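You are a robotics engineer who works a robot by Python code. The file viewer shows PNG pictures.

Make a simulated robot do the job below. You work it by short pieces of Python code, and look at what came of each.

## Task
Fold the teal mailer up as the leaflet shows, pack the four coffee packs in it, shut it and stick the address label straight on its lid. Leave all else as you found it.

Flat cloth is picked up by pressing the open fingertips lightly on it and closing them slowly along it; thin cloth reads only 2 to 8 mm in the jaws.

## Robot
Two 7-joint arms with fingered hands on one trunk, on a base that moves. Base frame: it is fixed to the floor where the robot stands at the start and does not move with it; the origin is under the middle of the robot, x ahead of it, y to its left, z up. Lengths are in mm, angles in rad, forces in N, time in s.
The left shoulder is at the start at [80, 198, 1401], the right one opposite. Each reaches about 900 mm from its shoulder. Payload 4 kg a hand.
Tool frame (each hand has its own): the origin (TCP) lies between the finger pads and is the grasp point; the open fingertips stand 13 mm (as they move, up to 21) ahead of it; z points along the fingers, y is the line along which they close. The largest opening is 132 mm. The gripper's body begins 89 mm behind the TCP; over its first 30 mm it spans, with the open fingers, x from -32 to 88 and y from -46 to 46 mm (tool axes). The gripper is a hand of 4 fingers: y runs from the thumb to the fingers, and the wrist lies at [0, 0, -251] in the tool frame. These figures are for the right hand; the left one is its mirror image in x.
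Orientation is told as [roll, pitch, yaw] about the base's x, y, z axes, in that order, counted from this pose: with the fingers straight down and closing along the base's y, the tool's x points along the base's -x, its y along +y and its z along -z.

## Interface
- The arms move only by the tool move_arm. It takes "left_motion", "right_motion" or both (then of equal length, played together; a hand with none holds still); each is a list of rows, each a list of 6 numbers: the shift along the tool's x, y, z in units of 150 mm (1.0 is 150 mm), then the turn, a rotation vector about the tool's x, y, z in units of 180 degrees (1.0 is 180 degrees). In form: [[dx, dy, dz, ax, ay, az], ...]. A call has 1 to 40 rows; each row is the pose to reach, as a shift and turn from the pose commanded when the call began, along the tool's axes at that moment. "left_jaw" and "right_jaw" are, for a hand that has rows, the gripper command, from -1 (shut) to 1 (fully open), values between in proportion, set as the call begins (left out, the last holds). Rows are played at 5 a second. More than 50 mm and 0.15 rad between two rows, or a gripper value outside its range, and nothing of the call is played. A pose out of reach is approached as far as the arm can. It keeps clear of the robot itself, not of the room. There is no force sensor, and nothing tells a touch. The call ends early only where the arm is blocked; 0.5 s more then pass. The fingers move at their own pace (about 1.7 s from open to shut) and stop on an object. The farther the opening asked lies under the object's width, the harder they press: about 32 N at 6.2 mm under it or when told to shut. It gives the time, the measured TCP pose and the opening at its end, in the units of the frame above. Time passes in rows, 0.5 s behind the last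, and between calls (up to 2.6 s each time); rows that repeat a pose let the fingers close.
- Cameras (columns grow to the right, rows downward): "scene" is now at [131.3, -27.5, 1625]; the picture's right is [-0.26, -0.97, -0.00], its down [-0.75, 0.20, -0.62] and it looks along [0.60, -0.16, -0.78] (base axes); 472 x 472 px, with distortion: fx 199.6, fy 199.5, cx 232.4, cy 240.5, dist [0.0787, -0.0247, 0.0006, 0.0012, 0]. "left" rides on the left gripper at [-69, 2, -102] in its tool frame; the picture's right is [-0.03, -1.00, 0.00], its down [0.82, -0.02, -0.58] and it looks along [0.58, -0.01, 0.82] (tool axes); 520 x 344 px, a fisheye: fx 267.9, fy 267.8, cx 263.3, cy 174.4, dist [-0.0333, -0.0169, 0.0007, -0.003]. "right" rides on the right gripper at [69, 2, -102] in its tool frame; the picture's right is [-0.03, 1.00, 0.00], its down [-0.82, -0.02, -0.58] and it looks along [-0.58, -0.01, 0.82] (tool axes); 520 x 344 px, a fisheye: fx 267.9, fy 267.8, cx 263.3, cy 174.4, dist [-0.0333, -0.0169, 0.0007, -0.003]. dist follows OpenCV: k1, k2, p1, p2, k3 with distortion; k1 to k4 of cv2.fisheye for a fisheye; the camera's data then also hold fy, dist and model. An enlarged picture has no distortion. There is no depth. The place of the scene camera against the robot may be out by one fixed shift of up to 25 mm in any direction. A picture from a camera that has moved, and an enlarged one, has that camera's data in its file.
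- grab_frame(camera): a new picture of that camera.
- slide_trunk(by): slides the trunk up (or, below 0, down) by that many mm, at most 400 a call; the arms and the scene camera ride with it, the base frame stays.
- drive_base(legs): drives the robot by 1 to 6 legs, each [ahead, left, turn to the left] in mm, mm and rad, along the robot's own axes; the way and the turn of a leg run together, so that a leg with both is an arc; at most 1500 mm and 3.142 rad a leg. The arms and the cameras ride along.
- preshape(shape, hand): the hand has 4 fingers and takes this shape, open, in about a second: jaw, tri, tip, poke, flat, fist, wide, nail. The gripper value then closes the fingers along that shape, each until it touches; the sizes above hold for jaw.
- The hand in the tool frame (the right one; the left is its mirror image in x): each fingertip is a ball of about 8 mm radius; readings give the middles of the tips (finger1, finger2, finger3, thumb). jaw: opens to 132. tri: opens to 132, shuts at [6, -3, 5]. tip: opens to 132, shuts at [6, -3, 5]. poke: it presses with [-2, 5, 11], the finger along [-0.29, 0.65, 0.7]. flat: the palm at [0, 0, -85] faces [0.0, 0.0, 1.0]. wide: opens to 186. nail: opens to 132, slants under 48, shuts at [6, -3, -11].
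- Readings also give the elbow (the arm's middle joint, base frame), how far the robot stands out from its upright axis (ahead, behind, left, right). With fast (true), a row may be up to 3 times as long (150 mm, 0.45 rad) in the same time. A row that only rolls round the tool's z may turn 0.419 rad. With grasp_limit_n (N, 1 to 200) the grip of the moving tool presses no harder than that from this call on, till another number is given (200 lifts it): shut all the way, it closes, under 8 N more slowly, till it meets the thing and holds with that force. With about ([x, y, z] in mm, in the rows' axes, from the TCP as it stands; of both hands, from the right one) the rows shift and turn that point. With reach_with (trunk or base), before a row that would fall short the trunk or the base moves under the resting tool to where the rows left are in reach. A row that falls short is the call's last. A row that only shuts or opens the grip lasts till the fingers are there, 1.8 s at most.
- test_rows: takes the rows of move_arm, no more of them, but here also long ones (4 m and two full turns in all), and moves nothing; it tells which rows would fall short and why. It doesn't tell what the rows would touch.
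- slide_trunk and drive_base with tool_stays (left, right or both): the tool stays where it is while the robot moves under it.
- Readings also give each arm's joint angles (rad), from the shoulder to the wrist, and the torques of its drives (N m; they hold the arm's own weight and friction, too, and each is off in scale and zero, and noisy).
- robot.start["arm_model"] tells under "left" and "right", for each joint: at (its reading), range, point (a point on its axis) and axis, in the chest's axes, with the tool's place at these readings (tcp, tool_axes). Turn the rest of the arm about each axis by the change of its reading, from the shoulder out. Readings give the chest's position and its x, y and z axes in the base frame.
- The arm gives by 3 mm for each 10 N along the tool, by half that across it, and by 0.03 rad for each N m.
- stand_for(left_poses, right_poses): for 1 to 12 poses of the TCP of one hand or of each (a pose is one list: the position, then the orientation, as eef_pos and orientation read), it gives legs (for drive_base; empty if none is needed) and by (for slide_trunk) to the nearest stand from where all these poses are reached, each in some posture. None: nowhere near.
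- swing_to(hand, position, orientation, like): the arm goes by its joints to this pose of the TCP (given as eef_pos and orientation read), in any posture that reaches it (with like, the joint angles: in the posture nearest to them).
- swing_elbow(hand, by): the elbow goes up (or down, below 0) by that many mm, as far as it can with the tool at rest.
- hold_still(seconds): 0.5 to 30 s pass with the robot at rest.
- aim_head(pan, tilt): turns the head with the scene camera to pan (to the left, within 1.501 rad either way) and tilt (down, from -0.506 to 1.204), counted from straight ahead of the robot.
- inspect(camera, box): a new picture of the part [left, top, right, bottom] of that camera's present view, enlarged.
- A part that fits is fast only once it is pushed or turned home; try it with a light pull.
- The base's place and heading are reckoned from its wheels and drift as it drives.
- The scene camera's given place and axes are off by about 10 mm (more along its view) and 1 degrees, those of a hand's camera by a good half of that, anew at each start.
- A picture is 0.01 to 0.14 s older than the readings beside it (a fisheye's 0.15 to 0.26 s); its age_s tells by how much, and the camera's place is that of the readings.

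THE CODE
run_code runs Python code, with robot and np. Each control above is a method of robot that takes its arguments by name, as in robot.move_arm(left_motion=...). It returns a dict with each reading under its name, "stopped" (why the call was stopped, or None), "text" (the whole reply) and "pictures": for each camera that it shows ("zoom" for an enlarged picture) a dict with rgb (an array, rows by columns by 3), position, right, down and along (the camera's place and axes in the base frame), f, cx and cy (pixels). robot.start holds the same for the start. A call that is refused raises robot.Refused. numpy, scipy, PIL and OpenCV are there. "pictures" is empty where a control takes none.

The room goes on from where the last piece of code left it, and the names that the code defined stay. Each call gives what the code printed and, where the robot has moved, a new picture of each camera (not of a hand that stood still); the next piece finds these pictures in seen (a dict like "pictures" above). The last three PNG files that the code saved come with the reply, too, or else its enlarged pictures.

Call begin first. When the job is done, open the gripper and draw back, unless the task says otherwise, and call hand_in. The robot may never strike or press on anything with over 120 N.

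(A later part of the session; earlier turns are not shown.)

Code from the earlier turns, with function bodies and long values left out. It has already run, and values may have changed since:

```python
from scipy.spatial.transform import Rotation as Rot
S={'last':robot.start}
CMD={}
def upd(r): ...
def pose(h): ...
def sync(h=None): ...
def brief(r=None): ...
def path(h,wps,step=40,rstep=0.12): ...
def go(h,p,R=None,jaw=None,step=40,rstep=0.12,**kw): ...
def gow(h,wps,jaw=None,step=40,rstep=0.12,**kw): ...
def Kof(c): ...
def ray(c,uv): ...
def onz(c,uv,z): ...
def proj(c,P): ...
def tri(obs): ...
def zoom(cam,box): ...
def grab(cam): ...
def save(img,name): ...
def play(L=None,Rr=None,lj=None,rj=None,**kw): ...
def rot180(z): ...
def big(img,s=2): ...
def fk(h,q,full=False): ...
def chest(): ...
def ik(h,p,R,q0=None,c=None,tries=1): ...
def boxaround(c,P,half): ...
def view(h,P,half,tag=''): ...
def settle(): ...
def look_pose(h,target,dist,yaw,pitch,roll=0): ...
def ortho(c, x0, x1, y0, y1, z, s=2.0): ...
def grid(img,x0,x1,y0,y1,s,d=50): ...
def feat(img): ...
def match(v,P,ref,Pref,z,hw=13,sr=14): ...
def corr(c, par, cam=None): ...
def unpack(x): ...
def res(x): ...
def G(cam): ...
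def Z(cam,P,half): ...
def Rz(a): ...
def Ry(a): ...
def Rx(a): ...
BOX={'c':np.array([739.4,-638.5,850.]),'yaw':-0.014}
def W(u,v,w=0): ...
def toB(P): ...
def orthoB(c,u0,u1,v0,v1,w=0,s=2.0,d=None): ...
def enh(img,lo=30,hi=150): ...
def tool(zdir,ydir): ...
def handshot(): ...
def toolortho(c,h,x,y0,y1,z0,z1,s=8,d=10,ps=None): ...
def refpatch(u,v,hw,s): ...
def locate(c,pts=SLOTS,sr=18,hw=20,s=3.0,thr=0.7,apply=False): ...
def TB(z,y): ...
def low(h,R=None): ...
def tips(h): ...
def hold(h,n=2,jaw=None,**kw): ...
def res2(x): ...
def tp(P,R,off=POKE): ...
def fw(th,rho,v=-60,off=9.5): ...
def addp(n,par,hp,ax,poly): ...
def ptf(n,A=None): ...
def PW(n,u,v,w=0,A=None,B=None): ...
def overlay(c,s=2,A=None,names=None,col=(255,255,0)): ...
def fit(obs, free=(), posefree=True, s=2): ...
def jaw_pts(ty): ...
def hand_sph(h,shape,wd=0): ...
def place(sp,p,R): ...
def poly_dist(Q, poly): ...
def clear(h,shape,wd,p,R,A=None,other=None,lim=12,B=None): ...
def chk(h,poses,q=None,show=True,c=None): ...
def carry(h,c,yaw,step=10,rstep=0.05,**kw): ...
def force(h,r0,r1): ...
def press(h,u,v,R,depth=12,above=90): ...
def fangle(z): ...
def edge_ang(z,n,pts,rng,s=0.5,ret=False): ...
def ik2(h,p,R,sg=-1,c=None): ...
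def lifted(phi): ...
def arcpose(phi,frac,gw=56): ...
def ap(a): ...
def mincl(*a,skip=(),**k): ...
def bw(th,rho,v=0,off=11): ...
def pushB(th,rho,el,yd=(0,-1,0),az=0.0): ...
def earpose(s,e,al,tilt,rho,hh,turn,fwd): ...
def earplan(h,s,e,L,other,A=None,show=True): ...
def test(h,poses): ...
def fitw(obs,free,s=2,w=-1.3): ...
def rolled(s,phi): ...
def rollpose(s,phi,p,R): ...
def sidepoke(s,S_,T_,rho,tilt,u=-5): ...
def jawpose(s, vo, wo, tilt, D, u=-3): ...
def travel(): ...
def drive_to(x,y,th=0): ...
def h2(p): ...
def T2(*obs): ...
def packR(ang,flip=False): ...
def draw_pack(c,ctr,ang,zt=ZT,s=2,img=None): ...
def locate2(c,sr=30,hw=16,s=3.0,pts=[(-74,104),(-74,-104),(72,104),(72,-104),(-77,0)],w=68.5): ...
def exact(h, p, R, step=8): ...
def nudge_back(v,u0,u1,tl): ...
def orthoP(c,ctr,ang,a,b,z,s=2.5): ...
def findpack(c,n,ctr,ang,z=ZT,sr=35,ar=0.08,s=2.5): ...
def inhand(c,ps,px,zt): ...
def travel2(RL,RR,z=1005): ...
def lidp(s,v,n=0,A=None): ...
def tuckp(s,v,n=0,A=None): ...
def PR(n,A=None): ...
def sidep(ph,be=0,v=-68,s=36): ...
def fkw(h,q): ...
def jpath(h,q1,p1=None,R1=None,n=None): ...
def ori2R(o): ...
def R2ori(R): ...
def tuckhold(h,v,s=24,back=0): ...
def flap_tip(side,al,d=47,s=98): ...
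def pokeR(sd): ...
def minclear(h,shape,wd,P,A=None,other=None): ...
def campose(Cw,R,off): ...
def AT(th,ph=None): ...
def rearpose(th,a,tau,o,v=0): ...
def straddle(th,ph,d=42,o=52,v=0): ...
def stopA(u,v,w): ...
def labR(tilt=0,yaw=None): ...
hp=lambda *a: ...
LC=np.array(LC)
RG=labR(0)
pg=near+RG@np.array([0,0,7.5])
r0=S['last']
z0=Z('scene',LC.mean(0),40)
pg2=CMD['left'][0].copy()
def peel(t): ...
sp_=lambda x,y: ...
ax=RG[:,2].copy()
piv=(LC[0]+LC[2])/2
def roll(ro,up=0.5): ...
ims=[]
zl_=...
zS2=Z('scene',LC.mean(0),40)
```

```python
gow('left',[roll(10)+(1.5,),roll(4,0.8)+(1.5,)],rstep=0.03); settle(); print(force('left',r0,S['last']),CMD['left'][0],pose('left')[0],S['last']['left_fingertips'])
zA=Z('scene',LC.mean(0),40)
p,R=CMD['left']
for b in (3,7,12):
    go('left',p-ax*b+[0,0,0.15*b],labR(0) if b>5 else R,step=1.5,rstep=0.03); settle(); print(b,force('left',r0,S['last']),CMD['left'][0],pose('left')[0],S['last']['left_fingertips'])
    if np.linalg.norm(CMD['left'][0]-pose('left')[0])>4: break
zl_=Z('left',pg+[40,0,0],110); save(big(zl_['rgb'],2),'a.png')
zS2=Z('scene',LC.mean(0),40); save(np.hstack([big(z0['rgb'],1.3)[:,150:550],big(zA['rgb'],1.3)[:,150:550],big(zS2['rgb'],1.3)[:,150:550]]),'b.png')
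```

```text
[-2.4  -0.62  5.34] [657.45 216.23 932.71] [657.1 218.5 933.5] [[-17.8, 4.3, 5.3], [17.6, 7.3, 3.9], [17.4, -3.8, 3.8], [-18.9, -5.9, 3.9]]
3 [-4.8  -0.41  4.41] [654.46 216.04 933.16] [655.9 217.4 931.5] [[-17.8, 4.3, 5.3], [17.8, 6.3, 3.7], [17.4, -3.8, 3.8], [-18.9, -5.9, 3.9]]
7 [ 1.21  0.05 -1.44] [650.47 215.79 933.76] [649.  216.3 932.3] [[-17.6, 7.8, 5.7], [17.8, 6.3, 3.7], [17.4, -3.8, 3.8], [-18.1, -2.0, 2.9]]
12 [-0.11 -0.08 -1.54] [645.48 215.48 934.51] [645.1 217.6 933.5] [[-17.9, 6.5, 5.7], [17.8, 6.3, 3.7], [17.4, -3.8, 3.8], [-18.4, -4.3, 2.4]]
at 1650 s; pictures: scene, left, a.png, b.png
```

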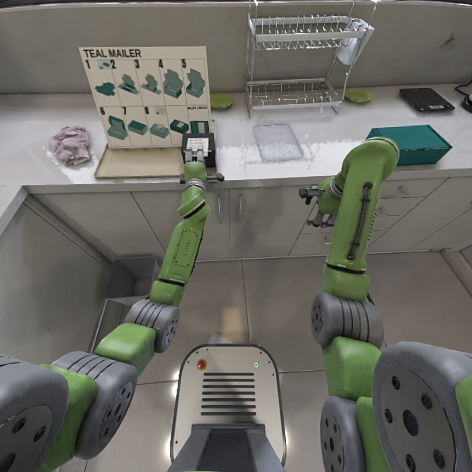

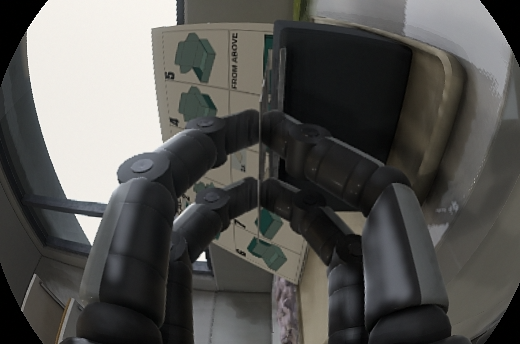

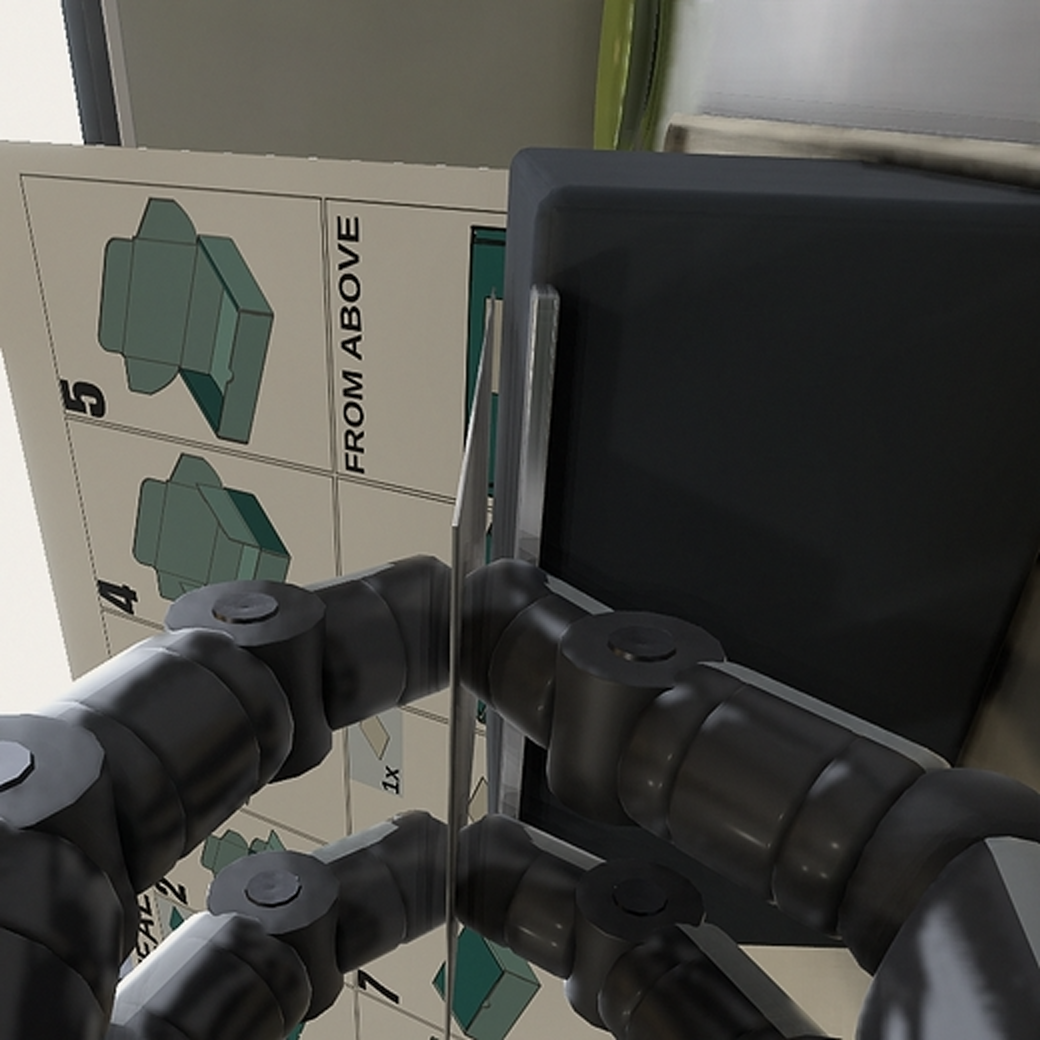

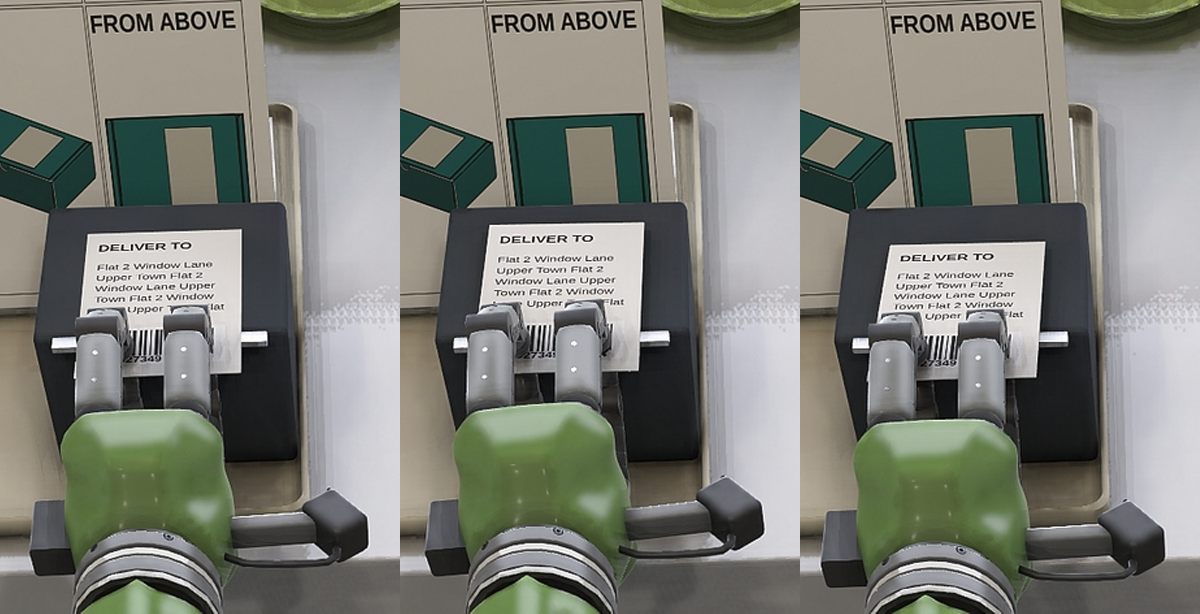

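```python
p,R=CMD['left']
gow('left',[(p-ax*5+[0,0,25],R,5),(p-ax*50+[0,0,70],labR(6),12)]); settle(); settle(); brief()
p,R=pose('left'); ctr=p+R@np.array([0,0,50.])
zS2=Z('scene',ctr,36); save(big(zS2['rgb'],2),'a.png')
zl_=Z('left',p+R@np.array([0,0,20.]),140); save(big(zl_['rgb'],2),'b.png')
zd=Z('scene',LC.mean(0),40); save(big(zd['rgb'],1.3),'c.png')
```

```text
t 1654.2 stopped None
  left [594.7, 212.9, 1003.7] [1.473, 0.001, -1.51] w 0.1 jaw q [-0.276, -0.131, 0.792, 1.487, -0.278, -0.869, 0.649] elb [76.7, 273.8, 891.7]
  right [432.1, -167.6, 882.1] [0.332, -0.001, -1.581] w 51.9 jaw q [0.195, -0.272, 1.36, 1.143, 1.004, -2.445, 0.787] elb [89.4, -114.8, 961.7]
at 1654 s; pictures: scene, left, a.png, b.png, c.png
```

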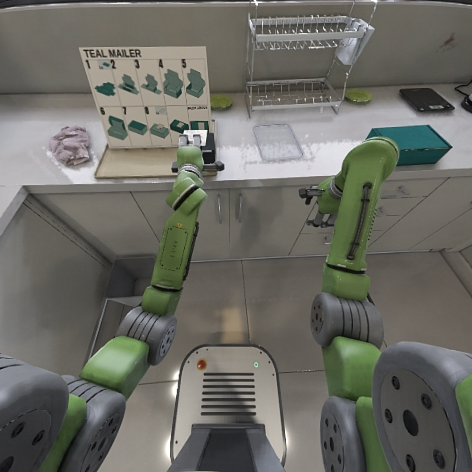

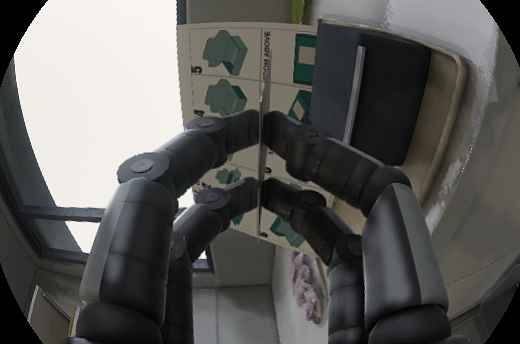

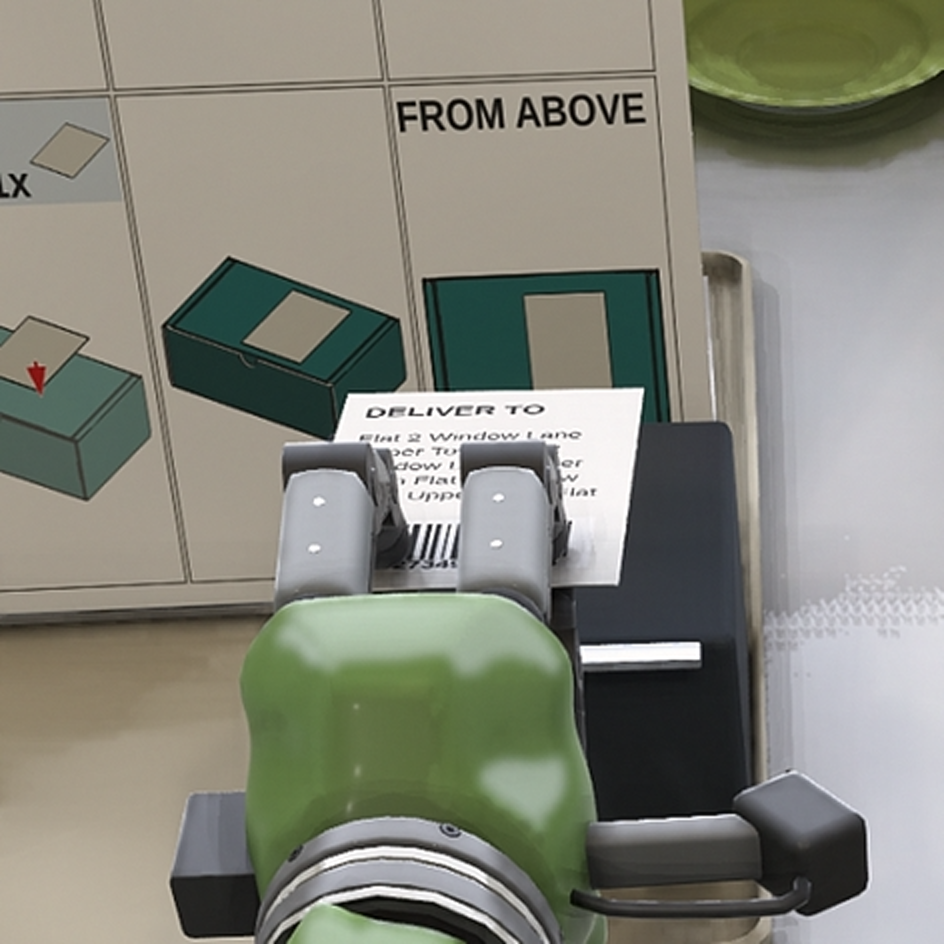

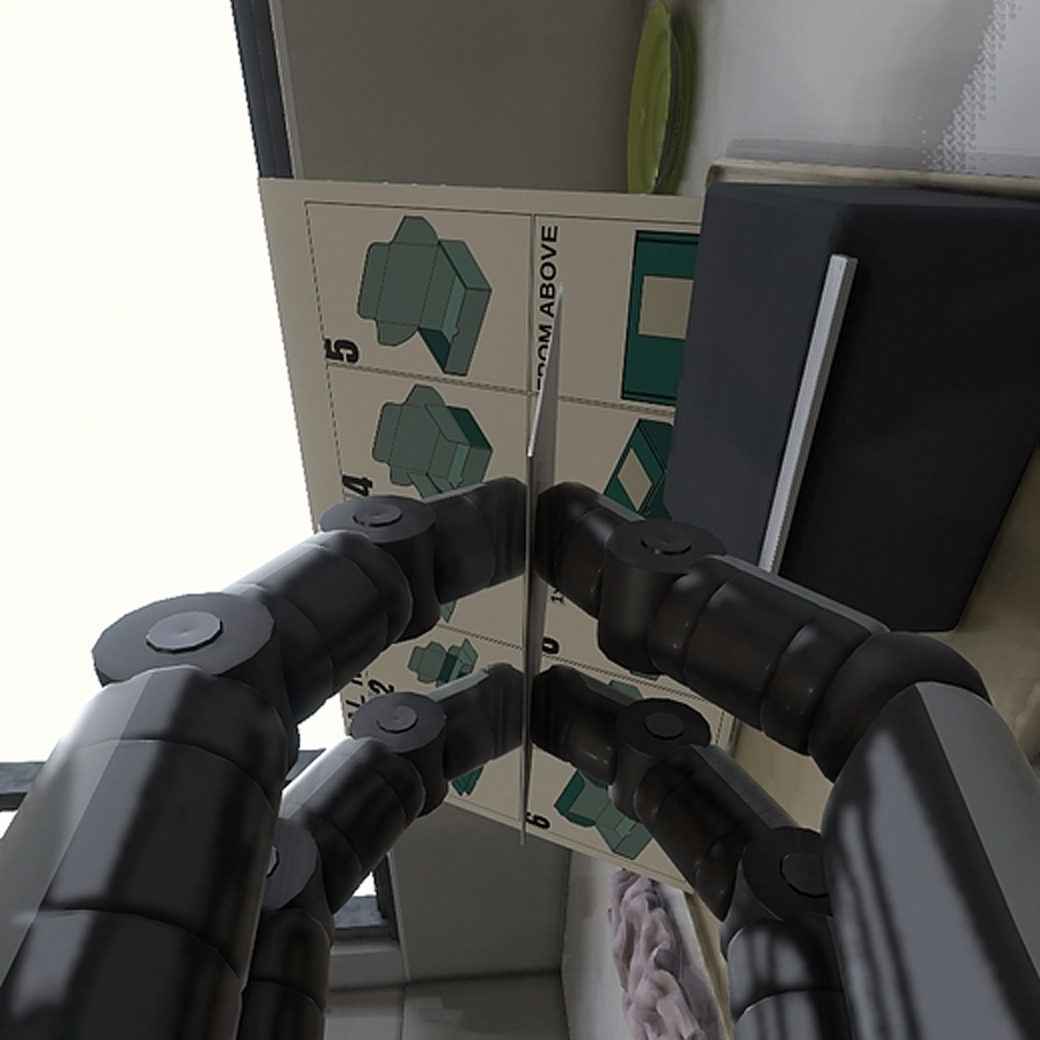

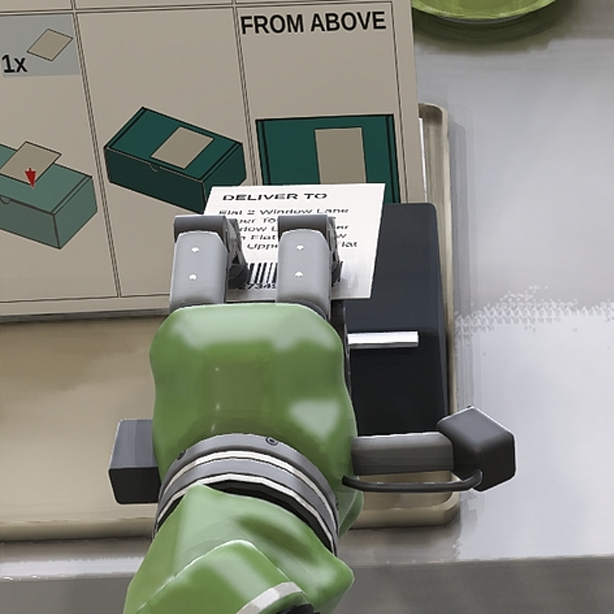

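```python
p,R=pose('left')
for a,b in(((643,388),(561,284)),((618,583),(530,455))):
    X,e=tri([(zS2,hp(*a)),(zl_,hp(*b))]); print((X-p)@R,e)
go('left',p-ax*40,R,step=15)
upd(robot.slide_trunk(by=90)); sync()
upd(robot.preshape(shape='poke',hand='right')); sync('right'); hold('right',5,jaw=-1)
drive_to(-108,-640); drive_to(20,-640); brief(); print(chest()[0])
zc=Z('scene',W(0,0,60),42); save(big(zc['rgb'],2),'a.png')
```

```text
[-39.03  -6.51 107.94] [0.0, 0.0]
[-35.15   0.71  -7.67] [0.6, 0.6]
[-105.1, -626.4, 0.014]
[15.3, -639.3, 0.0]
t 1668.7 stopped None
  left [680.0, -533.0, 1093.0] [1.472, 0.003, -1.511] w 0.1 jaw q [-0.312, -0.271, 0.834, 1.613, -0.298, -0.916, 0.681] elb [170.8, -468.5, 976.6]
  right [559.0, -912.9, 972.7] [0.331, -0.002, -1.581] w 0.0 poke q [0.195, -0.274, 1.368, 1.136, 1.002, -2.442, 0.785] elb [218.1, -861.2, 1051.9]
[  21.  -640.4 1258. ]
at 1669 s; pictures: scene, right, left, a.png
```

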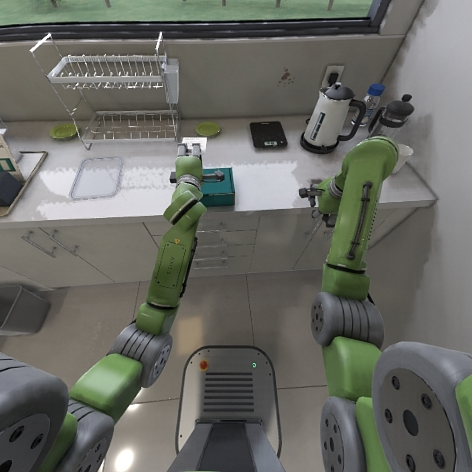

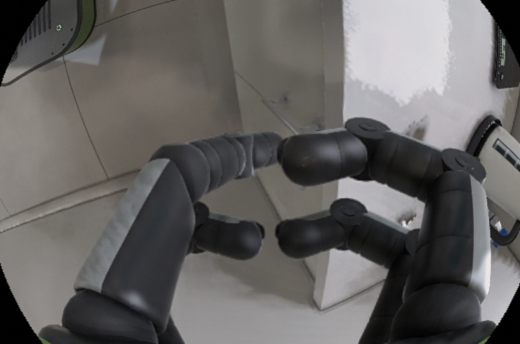

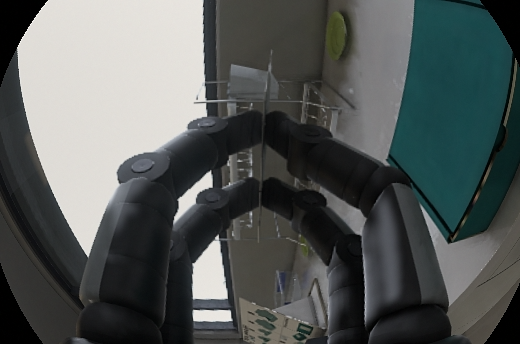

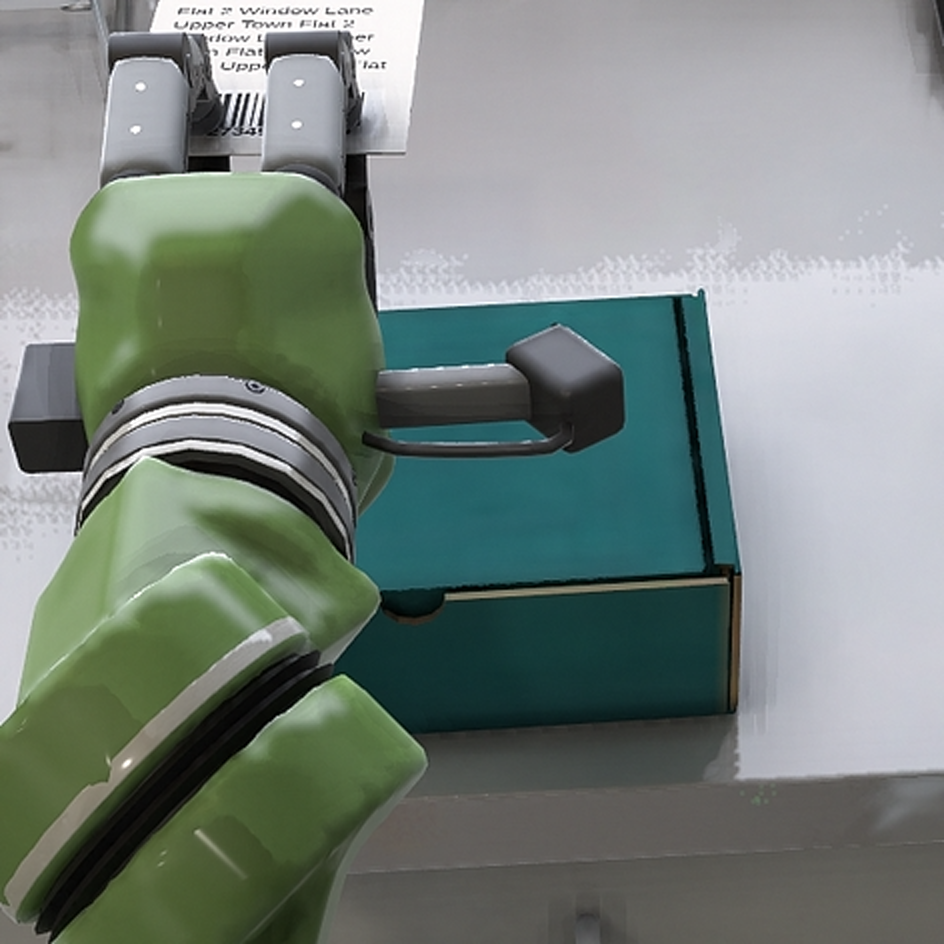

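```python
p,R=CMD['left']; go('left',p+[10,150,-40],R,step=20); settle(); settle()
zc=Z('scene',W(0,0,60),42); save(big(zc['rgb'],2),'a.png')
save(orthoB(zc,-110,110,-150,150,69.5,3.5,d=20),'b.png')
```

```text
at 1673 s; pictures: scene, left, a.png, b.png
```

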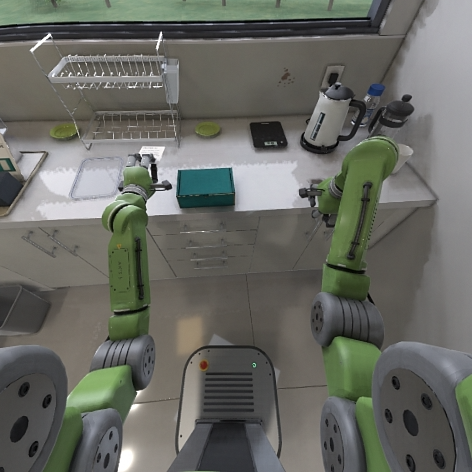

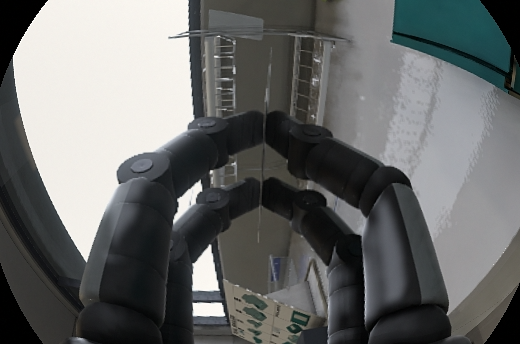

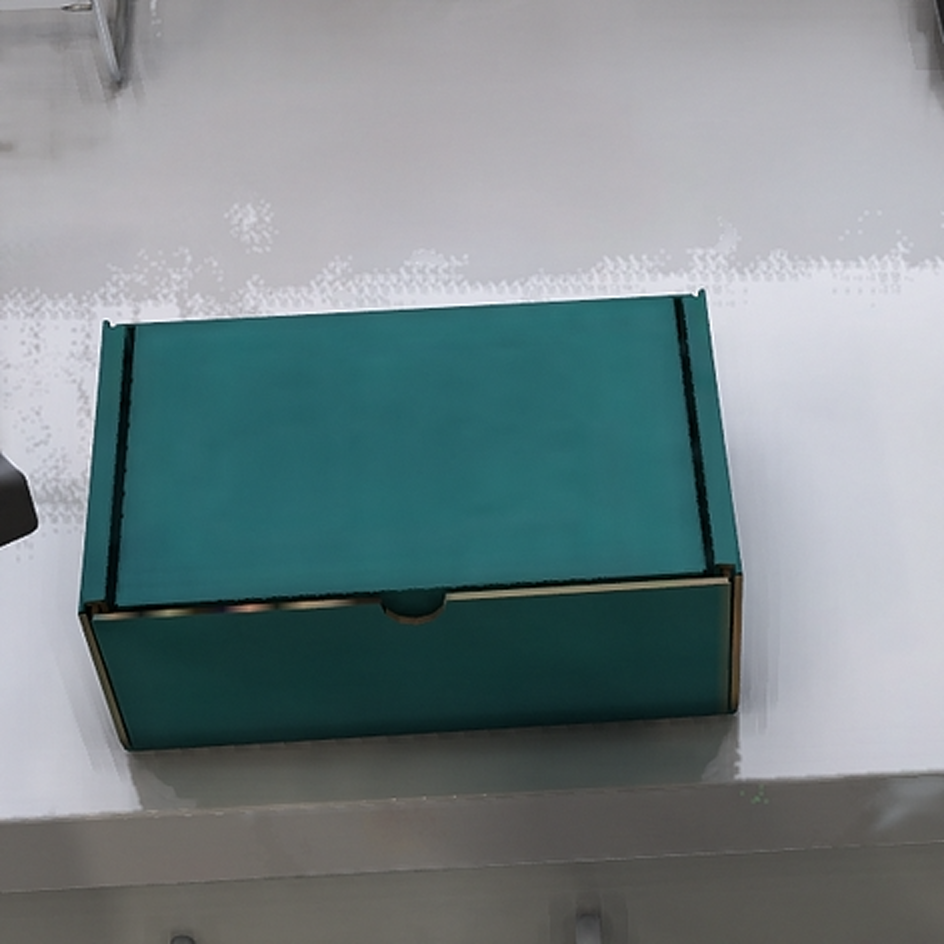

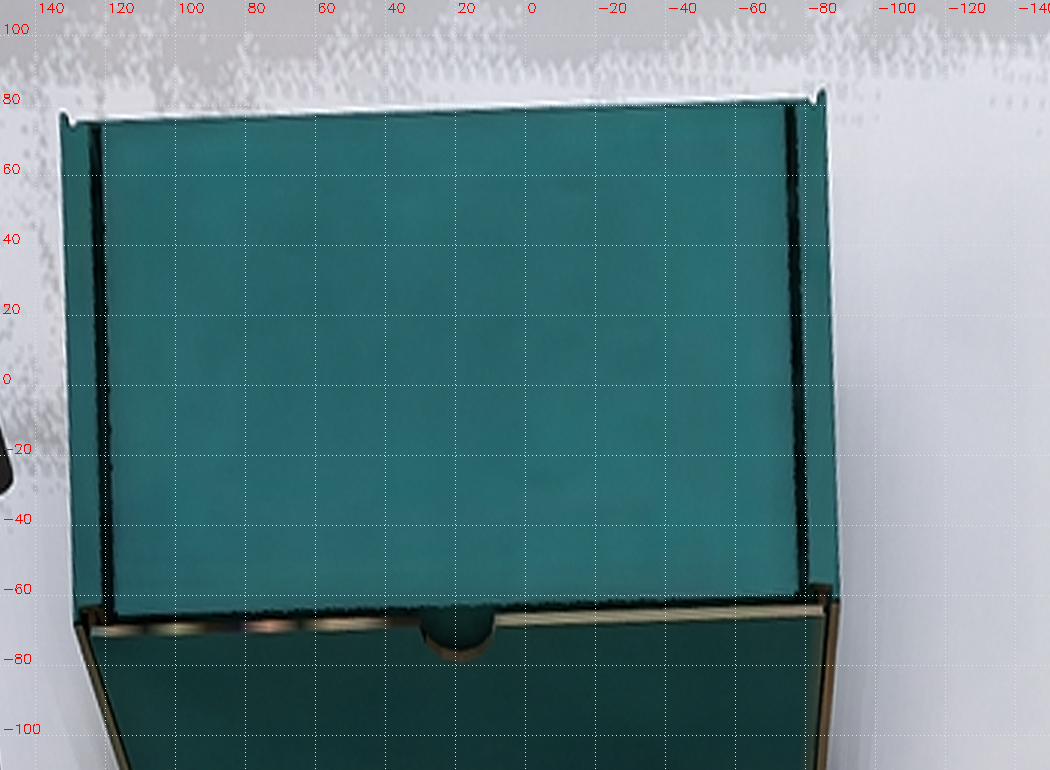

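```python
BC=np.array([(71.4,108.9),(72.3,-108.5),(-73.4,109.1),(-72.9,-109.8)])
def refit(c,px):
    Q=toB(onz(c,(np.array(px,float)+0.5)/2-0.5,853.2+69.5))[:,:2]; a=BC-BC.mean(0); b=Q-Q.mean(0)
    th=np.arctan2((a[:,0]*b[:,1]-a[:,1]*b[:,0]).sum(),(a*b).sum()); t=Q.mean(0)-Rz(th)[:2,:2]@BC.mean(0)
    print('res',Q-(BC@Rz(th)[:2,:2].T+t)); BOX['c']=W(t[0],t[1],0); BOX['yaw']+=th; print(BOX)
refit(zc,[(105,321),(703,290),(79,612),(741,573)])
U=W(1,0,0)-W(0,0,0); V=W(0,1,0)-W(0,0,0)
# label frame in the left tool: origin mid far edge, columns: along, left, up
fr=np.array([-39.03,-6.5,107.9]); nr=np.array([-35.15,0.7,-7.7])
def labframe(fr,nr,up_hint=np.array([1.,0,0])):
    a=(fr-nr)/np.linalg.norm(fr-nr); l=up_hint-a*(a@up_hint); l/=np.linalg.norm(l); return fr+l*38.2,np.array([a,l,np.cross(a,l)]).T
LO,LR=labframe(fr,nr)
def labpose(g,h,u=55.5,v=-19.5,dy=0):
    g=np.radians(g); Rw=Rz(BOX['yaw']+dy)@np.array([[np.cos(g),0,-np.sin(g)],[0,1,0],[np.sin(g),0,np.cos(g)]]).T
    R=Rw@LR.T; return W(u,v,70.3+h)-R@LO,R
for g in (10,12,14,16,18):
    ps=labpose(g,0); print(g,toB(ps[0]),clear('left','jaw',0,*ps),ik2('left',*ps))
RK=TB([0.35,0.45,-0.82],[-1,0,0]); 
for yy in([-1,0,0],[0,1,0],[1,0,0]):
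    RK=TB([0.35,0.45,-0.82],yy); pk=tp(W(47,-19.5,81),RK); print(yy,RK[:,0],ik2('right',*pk),clear('right','poke',0,*pk,other=('left','jaw',0,*labpose(15,0))))
```

```text
res [[ 0.06 -0.05]
 [ 0.07 -0.29]
 [-0.29 -0.04]
 [ 0.16  0.38]]
{'c': array([ 757.84, -546.74,  853.2 ]), 'yaw': np.float64(0.08515632319861782)}
10 [-52.22 -22.31  89.07] {'F': (-8.1, 'f3m'), 'lid': (-7.7, 'f3d'), 'tuck': (-8.6, 'f3m')} (array([-0.42, -0.06,  0.47,  1.33, -0.92, -0.71,  1.26]), 0.0)
12 [-51.5  -22.31  92.82] {'F': (-8.1, 'f3m'), 'lid': (-9.0, 'f2m'), 'tuck': (-8.3, 'f3m')} (array([-0.42, -0.07,  0.51,  1.34, -0.82, -0.74,  1.18]), 0.0)
14 [-50.65 -22.31  96.54] {'F': (-6.7, 'f3m'), 'lid': (-5.4, 'f3m'), 'tuck': (-4.6, 'f3m')} (array([-0.42, -0.08,  0.55,  1.34, -0.73, -0.78,  1.11]), 0.0)
16 [-49.67 -22.31 100.23] {'F': (-2.1, 'f3m'), 'lid': (-2.0, 'f3m'), 'tuck': (-0.2, 'f3m')} (array([-0.41, -0.05,  0.52,  1.38, -0.63, -0.84,  1.04]), 0.0)
18 [-48.56 -22.31 103.88] {'F': (2.5, 'f3m'), 'lid': (2.1, 'f3m'), 'tuck': (4.2, 'f3m')} (array([-0.41, -0.07,  0.58,  1.35, -0.56, -0.88,  1.  ]), 0.0)
[-1, 0, 0] [ 0.07 -0.87 -0.48] (array([-0.24,  1.39, -0.21,  0.33,  0.8 , -1.24, -2.68]), 7.5) {'lid': (1.6, 'f3d'), 'hand': (1.7, 'f0p', 'f0d')}
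[0, 1, 0] [-0.92 -0.08 -0.39] (array([-0.24,  1.39, -0.21,  0.33,  0.8 , -1.24, -1.3 ]), 7.5) {'lid': (1.6, 'f3d'), 'hand': (6.5, 'cam', 'f0m')}
[1, 0, 0] [-0.07  0.87  0.48] (array([-0.24,  1.39, -0.21,  0.33,  0.8 , -1.24,  0.46]), 7.5) {'lid': (1.6, 'f3d'), 'hand': (1.7, 'f2p', 'f0d')}
at 1673 s; pictures: none, as the robot has not moved
```

```python
c0=chest()[0]; oth=('left','jaw',16,*labpose(18.5,0))
for dc in([0,0,0],[0,0,-60],[40,15,-30]):
    print(dc,'left',ik2('left',*oth[3:],c=c0+dc),fk('left',ik2('left',*oth[3:],c=c0+dc)[0],True)[2][3])
    for zz_ in([0.2,0.65,-0.73],[0.35,0.65,-0.67],[0.1,0.75,-0.65]):
        for yy in([0,1,0],[0,-1,0],[1,0,0]):
            RK=TB(zz_,yy); pk=tp(W(47,-19.5,81),RK); q,e=ik2('right',*pk,c=c0+dc)
            print('  ',zz_,yy,e,q[[2,3,5,6]],clear('right','poke',0,*pk,other=oth))
```

```text
[0, 0, 0] left (array([-0.41, -0.07,  0.61,  1.33, -0.54, -0.89,  0.99]), 0.0) [ 173.2   156.98 -292.88]
   [0.2, 0.65, -0.73] [0, 1, 0] 31.3 [-0.21  0.33 -1.33 -1.37] {'lid': (1.4, 'f3m'), 'dR': (11.6, 'f2p'), 'TR': (9.6, 'f2p'), 'hand': (26.4, 'cam', 'f0m')}
   [0.2, 0.65, -0.73] [0, -1, 0] 31.3 [-0.21  0.33 -1.33  1.77] {'lid': (-1.0, 'f1m'), 'eBR': (7.9, 'f1p'), 'dR': (2.4, 'f1p'), 'SR': (5.0, 'f1p'), 'TR': (0.2, 'f1p'), 'IR': (2.6, 'f1p'), 'hand': (39.9, 'f2m', 'f1d')}
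   [0.2, 0.65, -0.73] [1, 0, 0] 31.3 [-0.21  0.33 -1.33  0.37] {'lid': (1.6, 'f3d'), 'hand': (14.7, 'f2p', 'f0d')}
   [0.35, 0.65, -0.67] [0, 1, 0] 8.9 [-0.21  0.33 -1.22 -1.6 ] {'lid': (-0.2, 'f3m'), 'hand': (23.1, 'f0p', 'f0d')}
   [0.35, 0.65, -0.67] [0, -1, 0] 8.9 [-0.21  0.33 -1.22  1.55] {'lid': (-4.9, 'f1m'), 'eBR': (4.1, 'f1p'), 'dR': (-1.6, 'f1p'), 'SR': (1.9, 'f1p'), 'TR': (-3.6, 'f1p'), 'IR': (-1.4, 'f1p'), 'hand': (23.1, 'f2p', 'f0d')}
   [0.35, 0.65, -0.67] [1, 0, 0] 8.9 [-0.21  0.33 -1.22  0.3 ] {'lid': (1.6, 'f3d'), 'hand': (7.0, 'f2p', 'f3d')}
   [0.1, 0.75, -0.65] [0, 1, 0] 48.8 [-0.21  0.33 -1.39 -1.35] {'B': (-0.1, 'f2p'), 'lid': (-3.6, 'f2p'), 'eBR': (2.5, 'f2p'), 'dR': (-1.6, 'f2p'), 'SR': (2.2, 'f2p'), 'TR': (-3.3, 'f2p'), 'IR': (-1.1, 'f2p'), 'hand': (38.8, 'cam', 'f0m')}
   [0.1, 0.75, -0.65] [0, -1, 0] 48.9 [-0.21  0.33 -1.39  1.8 ] {'B': (-0.1, 'f0p'), 'lid': (-7.7, 'f1m'), 'eBR': (-0.4, 'f1p'), 'dR': (-6.7, 'f1p'), 'SR': (-1.0, 'f1p'), 'TR': (-7.5, 'f1p'), 'IR': (-6.6, 'f1p')}
   [0.1, 0.75, -0.65] [1, 0, 0] 48.9 [-0.21  0.33 -1.39  0.34] {'lid': (1.6, 'f3d'), 'hand': (23.0, 'f2p', 'f0d')}
[0, 0, -60] left (array([-0.41, -0.06,  0.68,  1.42, -0.4 , -1.04,  0.88]), 0.0) [ 185.72  151.57 -282.6 ]
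   [0.2, 0.65, -0.73] [0, 1, 0] 24.5 [-0.21  0.33 -1.45 -1.27] {'lid': (1.4, 'f3m'), 'dR': (11.6, 'f2p'), 'TR': (9.6, 'f2p'), 'hand': (26.4, 'cam', 'f0m')}
   [0.2, 0.65, -0.73] [0, -1, 0] 24.5 [-0.21  0.33 -1.45  1.87] {'lid': (-1.0, 'f1m'), 'eBR': (7.9, 'f1p'), 'dR': (2.4, 'f1p'), 'SR': (5.0, 'f1p'), 'TR': (0.2, 'f1p'), 'IR': (2.6, 'f1p'), 'hand': (39.9, 'f2m', 'f1d')}
   [0.2, 0.65, -0.73] [1, 0, 0] 24.5 [-0.21  0.33 -1.45  0.47] {'lid': (1.6, 'f3d'), 'hand': (14.7, 'f2p', 'f0d')}
   [0.35, 0.65, -0.67] [0, 1, 0] 1.0 [-0.21  0.33 -1.34 -1.48] {'lid': (-0.2, 'f3m'), 'hand': (23.1, 'f0p', 'f0d')}
   [0.35, 0.65, -0.67] [0, -1, 0] 1.0 [-0.21  0.33 -1.34  1.66] {'lid': (-4.9, 'f1m'), 'eBR': (4.1, 'f1p'), 'dR': (-1.6, 'f1p'), 'SR': (1.9, 'f1p'), 'TR': (-3.6, 'f1p'), 'IR': (-1.4, 'f1p'), 'hand': (23.1, 'f2p', 'f0d')}
   [0.35, 0.65, -0.67] [1, 0, 0] 1.0 [-0.21  0.33 -1.34  0.41] {'lid': (1.6, 'f3d'), 'hand': (7.0, 'f2p', 'f3d')}
   [0.1, 0.75, -0.65] [0, 1, 0] 41.2 [-0.21  0.33 -1.5  -1.24] {'B': (-0.1, 'f2p'), 'lid': (-3.6, 'f2p'), 'eBR': (2.5, 'f2p'), 'dR': (-1.6, 'f2p'), 'SR': (2.2, 'f2p'), 'TR': (-3.3, 'f2p'), 'IR': (-1.1, 'f2p'), 'hand': (38.8, 'cam', 'f0m')}
   [0.1, 0.75, -0.65] [0, -1, 0] 41.2 [-0.21  0.33 -1.5   1.9 ] {'B': (-0.1, 'f0p'), 'lid': (-7.7, 'f1m'), 'eBR': (-0.4, 'f1p'), 'dR': (-6.7, 'f1p'), 'SR': (-1.0, 'f1p'), 'TR': (-7.5, 'f1p'), 'IR': (-6.6, 'f1p')}
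   [0.1, 0.75, -0.65] [1, 0, 0] 41.3 [-0.21  0.33 -1.5   0.44] {'lid': (1.6, 'f3d'), 'hand': (23.0, 'f2p', 'f0d')}
[40, 15, -30] left (array([-0.49, -0.17,  0.66,  1.49, -0.5 , -1.05,  1.  ]), 0.0) [ 150.71  159.59 -296.39]
   [0.2, 0.65, -0.73] [0, 1, 0] 0.3 [-0.2   0.33 -1.54 -1.29] {'lid': (1.4, 'f3m'), 'dR': (11.6, 'f2p'), 'TR': (9.6, 'f2p'), 'hand': (26.4, 'cam', 'f0m')}
   [0.2, 0.65, -0.73] [0, -1, 0] 0.3 [-0.2   0.33 -1.54  1.85] {'lid': (-1.0, 'f1m'), 'eBR': (7.9, 'f1p'), 'dR': (2.4, 'f1p'), 'SR': (5.0, 'f1p'), 'TR': (0.2, 'f1p'), 'IR': (2.6, 'f1p'), 'hand': (39.9, 'f2m', 'f1d')}
   [0.2, 0.65, -0.73] [1, 0, 0] 0.4 [-0.2   0.33 -1.54  0.46] {'lid': (1.6, 'f3d'), 'hand': (14.7, 'f2p', 'f0d')}
   [0.35, 0.65, -0.67] [0, 1, 0] 0.0 [ 0.51  0.38 -1.5  -1.33] {'lid': (-0.2, 'f3m'), 'hand': (23.1, 'f0p', 'f0d')}
   [0.35, 0.65, -0.67] [0, -1, 0] 0.0 [ 0.6   0.22 -1.44  1.75] {'lid': (-4.9, 'f1m'), 'eBR': (4.1, 'f1p'), 'dR': (-1.6, 'f1p'), 'SR': (1.9, 'f1p'), 'TR': (-3.6, 'f1p'), 'IR': (-1.4, 'f1p'), 'hand': (23.1, 'f2p', 'f0d')}
   [0.35, 0.65, -0.67] [1, 0, 0] 0.0 [ 0.66  0.09 -1.39  0.45] {'lid': (1.6, 'f3d'), 'hand': (7.0, 'f2p', 'f3d')}
   [0.1, 0.75, -0.65] [0, 1, 0] 18.2 [-0.21  0.33 -1.59 -1.26] {'B': (-0.1, 'f2p'), 'lid': (-3.6, 'f2p'), 'eBR': (2.5, 'f2p'), 'dR': (-1.6, 'f2p'), 'SR': (2.2, 'f2p'), 'TR': (-3.3, 'f2p'), 'IR': (-1.1, 'f2p'), 'hand': (38.8, 'cam', 'f0m')}
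   [0.1, 0.75, -0.65] [0, -1, 0] 18.2 [-0.21  0.33 -1.59  1.88] {'B': (-0.1, 'f0p'), 'lid': (-7.7, 'f1m'), 'eBR': (-0.4, 'f1p'), 'dR': (-6.7, 'f1p'), 'SR': (-1.0, 'f1p'), 'TR': (-7.5, 'f1p'), 'IR': (-6.6, 'f1p')}
   [0.1, 0.75, -0.65] [1, 0, 0] 18.2 [-0.21  0.33 -1.59  0.43] {'lid': (1.6, 'f3d'), 'hand': (23.0, 'f2p', 'f0d')}
at 1673 s; pictures: none, as the robot has not moved
```

```python
x,y,_=S['last']['robot x, y, heading']
drive_to(x+90,y+20); upd(robot.slide_trunk(by=-20)); settle(); settle(); sync(); print(chest()[0])
zc=Z('scene',W(0,0,60),42); save(orthoB(zc,-100,100,-130,130,69.5,3.5,d=20),'b.png'); save(big(zc['rgb'],2),'a.png')
oth=('left','jaw',16,*labpose(18.5,0)); q,e=ik2('left',*oth[3:]); print(q,e,fk('left',q,True)[2][3])
res_=[]
for a in(0,0.1,0.2,0.3):
  for b in(0.4,0.55,0.7):
    for an in(-60,-30,0,30,60,150,180,210):
        RK=TB([a,b,-0.8],[np.sin(np.radians(an)),np.cos(np.radians(an)),0]); pk=tp(W(47,-19.5,81),RK)
        sp,lab=hand_sph('right','poke',0); s_=place(sp,*pk); m=np.array([not l.startswith('f3') for l in lab])
        lowest=(toB(s_[m,:3])[:,2]-s_[m,3]).min()-70.3
        cl=clear('right','poke',0,*pk,other=oth); hd=cl.get('hand',(40,))[0]
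        if lowest>12 and hd>25 and cl['lid'][1]=='f3d': res_.append((a,b,an,round(lowest),hd,ik2('right',*pk)))
for r_ in res_: print(r_)
```

```text
[109.6, -618.2, -0.001]
[ 110.6 -619.  1242.3]
[-0.57 -0.3   0.64  1.63 -0.56 -1.11  1.09] 0.0 [ 112.5   175.82 -306.1 ]
(0, 0.4, -30, 23, 32.2, (array([-0.22,  1.45, -0.21,  0.33,  1.03, -1.81, -1.46]), 1.2))
(0, 0.4, 0, 16, 30.4, (array([-0.22,  1.45, -0.21,  0.33,  1.03, -1.81, -0.88]), 1.2))
(0, 0.4, 30, 14, 40, (array([-0.22,  1.45, -0.21,  0.33,  1.03, -1.81, -0.31]), 1.2))
(0, 0.4, 60, 17, 33.2, (array([-0.22,  1.45, -0.21,  0.33,  1.03, -1.81,  0.21]), 1.2))
(0, 0.4, 150, 14, 32.2, (array([-0.22,  1.45, -0.21,  0.33,  1.03, -1.81,  1.68]), 1.2))
(0, 0.4, 180, 16, 40, (array([-0.22,  1.45, -0.21,  0.33,  1.03, -1.81,  2.26]), 1.2))
(0, 0.4, 210, 14, 36.3, (array([-0.22,  1.45, -0.21,  0.33,  1.03, -1.81,  2.83]), 1.2))
(0, 0.55, -30, 19, 33.1, (array([-0.17,  1.42, -0.21,  0.33,  1.17, -1.8 , -1.57]), 0.6))
(0, 0.7, -30, 16, 28.4, (array([-0.13,  1.39, -0.21,  0.33,  1.28, -1.79, -1.67]), 1.6))
(0.1, 0.4, 30, 14, 30.3, (array([-0.22,  0.96,  0.51,  0.2 ,  1.  , -1.8 , -0.31]), 0.0))
(0.1, 0.4, 60, 14, 27.8, (array([-0.22,  0.98,  0.53,  0.13,  0.99, -1.77,  0.22]), 0.0))
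(0.1, 0.4, 180, 14, 38.0, (array([-0.22,  0.98,  0.54,  0.13,  0.99, -1.77,  2.22]), 0.0))
(0.1, 0.4, 210, 14, 34.2, (array([-0.22,  1.  ,  0.56,  0.06,  0.97, -1.72,  2.77]), 0.0))
(0.2, 0.4, 210, 13, 31.4, (array([-0.23,  0.75,  0.83,  0.11,  0.92, -1.67,  2.75]), 0.0))
at 1678 s; pictures: scene, right, left, b.png, a.png
```

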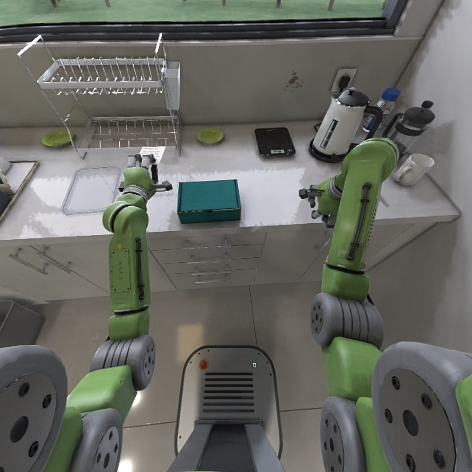

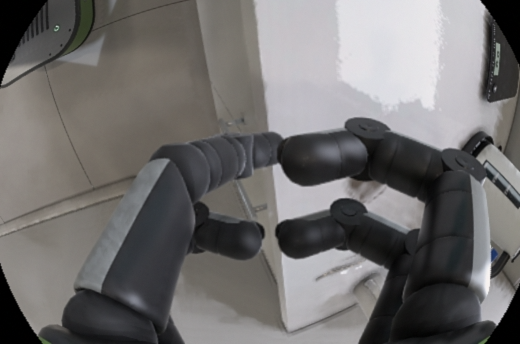

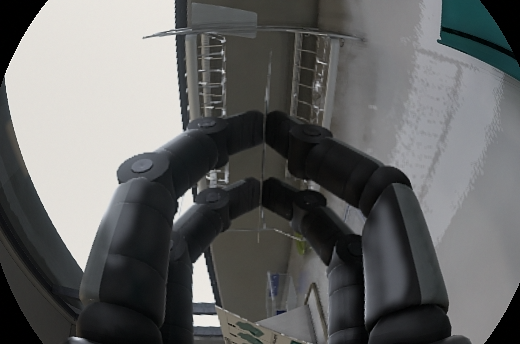

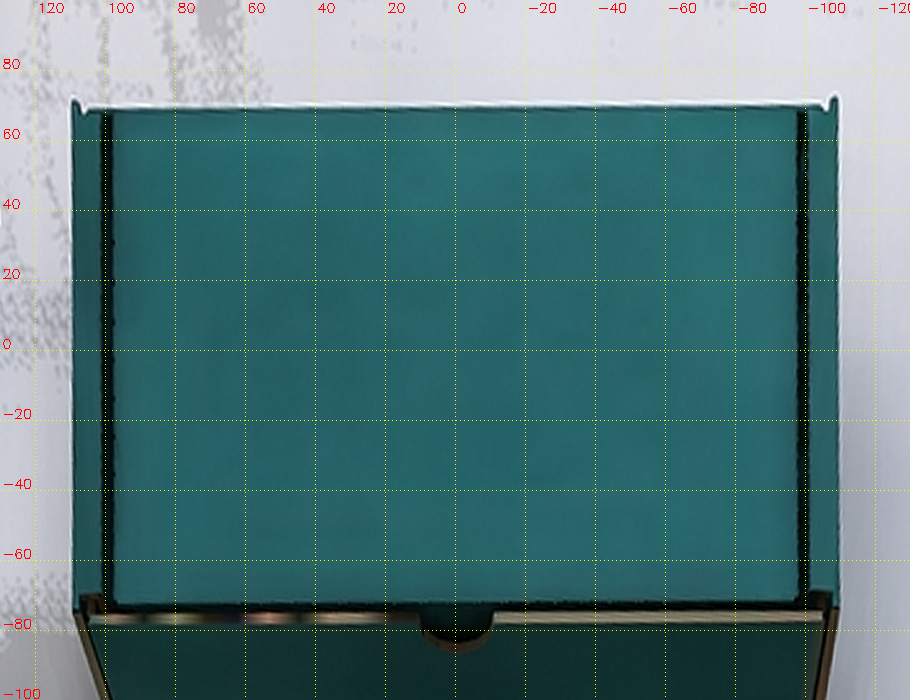

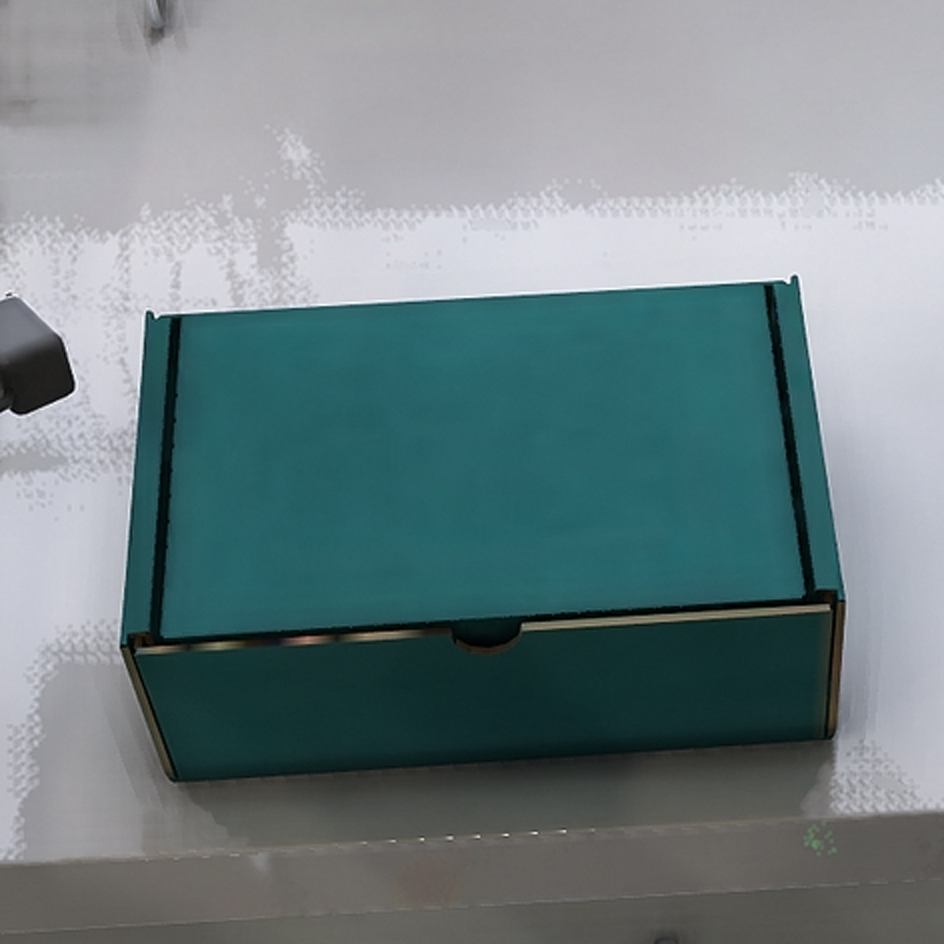

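```python
refit(zc,[(148,312),(795,276),(121,647),(844,599)])
U=W(1,0,0)-W(0,0,0); V=W(0,1,0)-W(0,0,0)
RK=TB([0.1,0.4,-0.8],[0,-1,0]); view=tp(W(45,-85,150),RK)
q1,e=ik('right',*view,q0=[-0.22,0.98,0.54,0.13,0.99,-1.77,2.22]); print(q1,e)
JR=jpath('right',q1,*view); JR=[(p+np.array([0,0,30])*np.sin(np.pi*(i+1)/12),R) for i,(p,R) in enumerate(JR)]; PRr=path('right',JR)
PL=path('left',[labpose(19,55)+(25,),labpose(19,12)+(10,)])
print(minclear('left','jaw',0,PL),minclear('right','poke',0,PRr,other=('left','jaw',0,*PL[-1])))
if test('left',PL):
    r=play(L=PL); print(exact('left',*labpose(19,12)))
    if test('right',PRr): play(Rr=PRr)
    settle(); settle(); brief()
    zS2=Z('scene',W(0,-20,80),34); save(big(zS2['rgb'],2),'a.png')
    zr_=Z('right',W(0,-20,80),150); save(big(zr_['rgb'],2),'b.png')
    zl_=Z('left',W(-10,-20,90),150); save(big(zl_['rgb'],2),'c.png')
```

```text
res [[ 0.33 -0.16]
 [ 0.02 -0.28]
 [-0.62  0.06]
 [ 0.27  0.38]]
{'c': array([ 757.15, -546.8 ,  853.2 ]), 'yaw': np.float64(0.0876773348994091)}
[-0.12  0.99  0.73  0.03  1.1  -1.96  2.27] 0.00031579931362388334
(16.0, 'lid', ('f3m',), 13) (99, None)
every row is in reach
dev left [-1.73  0.32  3.31] [ 0.  0. -0.]
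dev left [-0.13  1.22  2.91] [ 0.  0. -0.]
[ 0.2 -1.2 -2.8]
every row is in reach
t 1689.6 stopped None
  left [711.0, -573.7, 970.6] [1.3, 0.015, -1.455] w 0.1 jaw q [-0.572, -0.384, 0.826, 1.566, -0.527, -1.145, 1.072] elb [221.3, -444.0, 942.5]
  right [810.6, -628.9, 1007.2] [-0.456, 0.126, -3.05] w 0.0 poke q [-0.124, 0.944, 0.656, 0.272, 1.182, -2.115, 2.402] elb [489.4, -780.1, 1177.7]
at 1690 s; pictures: scene, right, left, a.png, b.png, c.png
```

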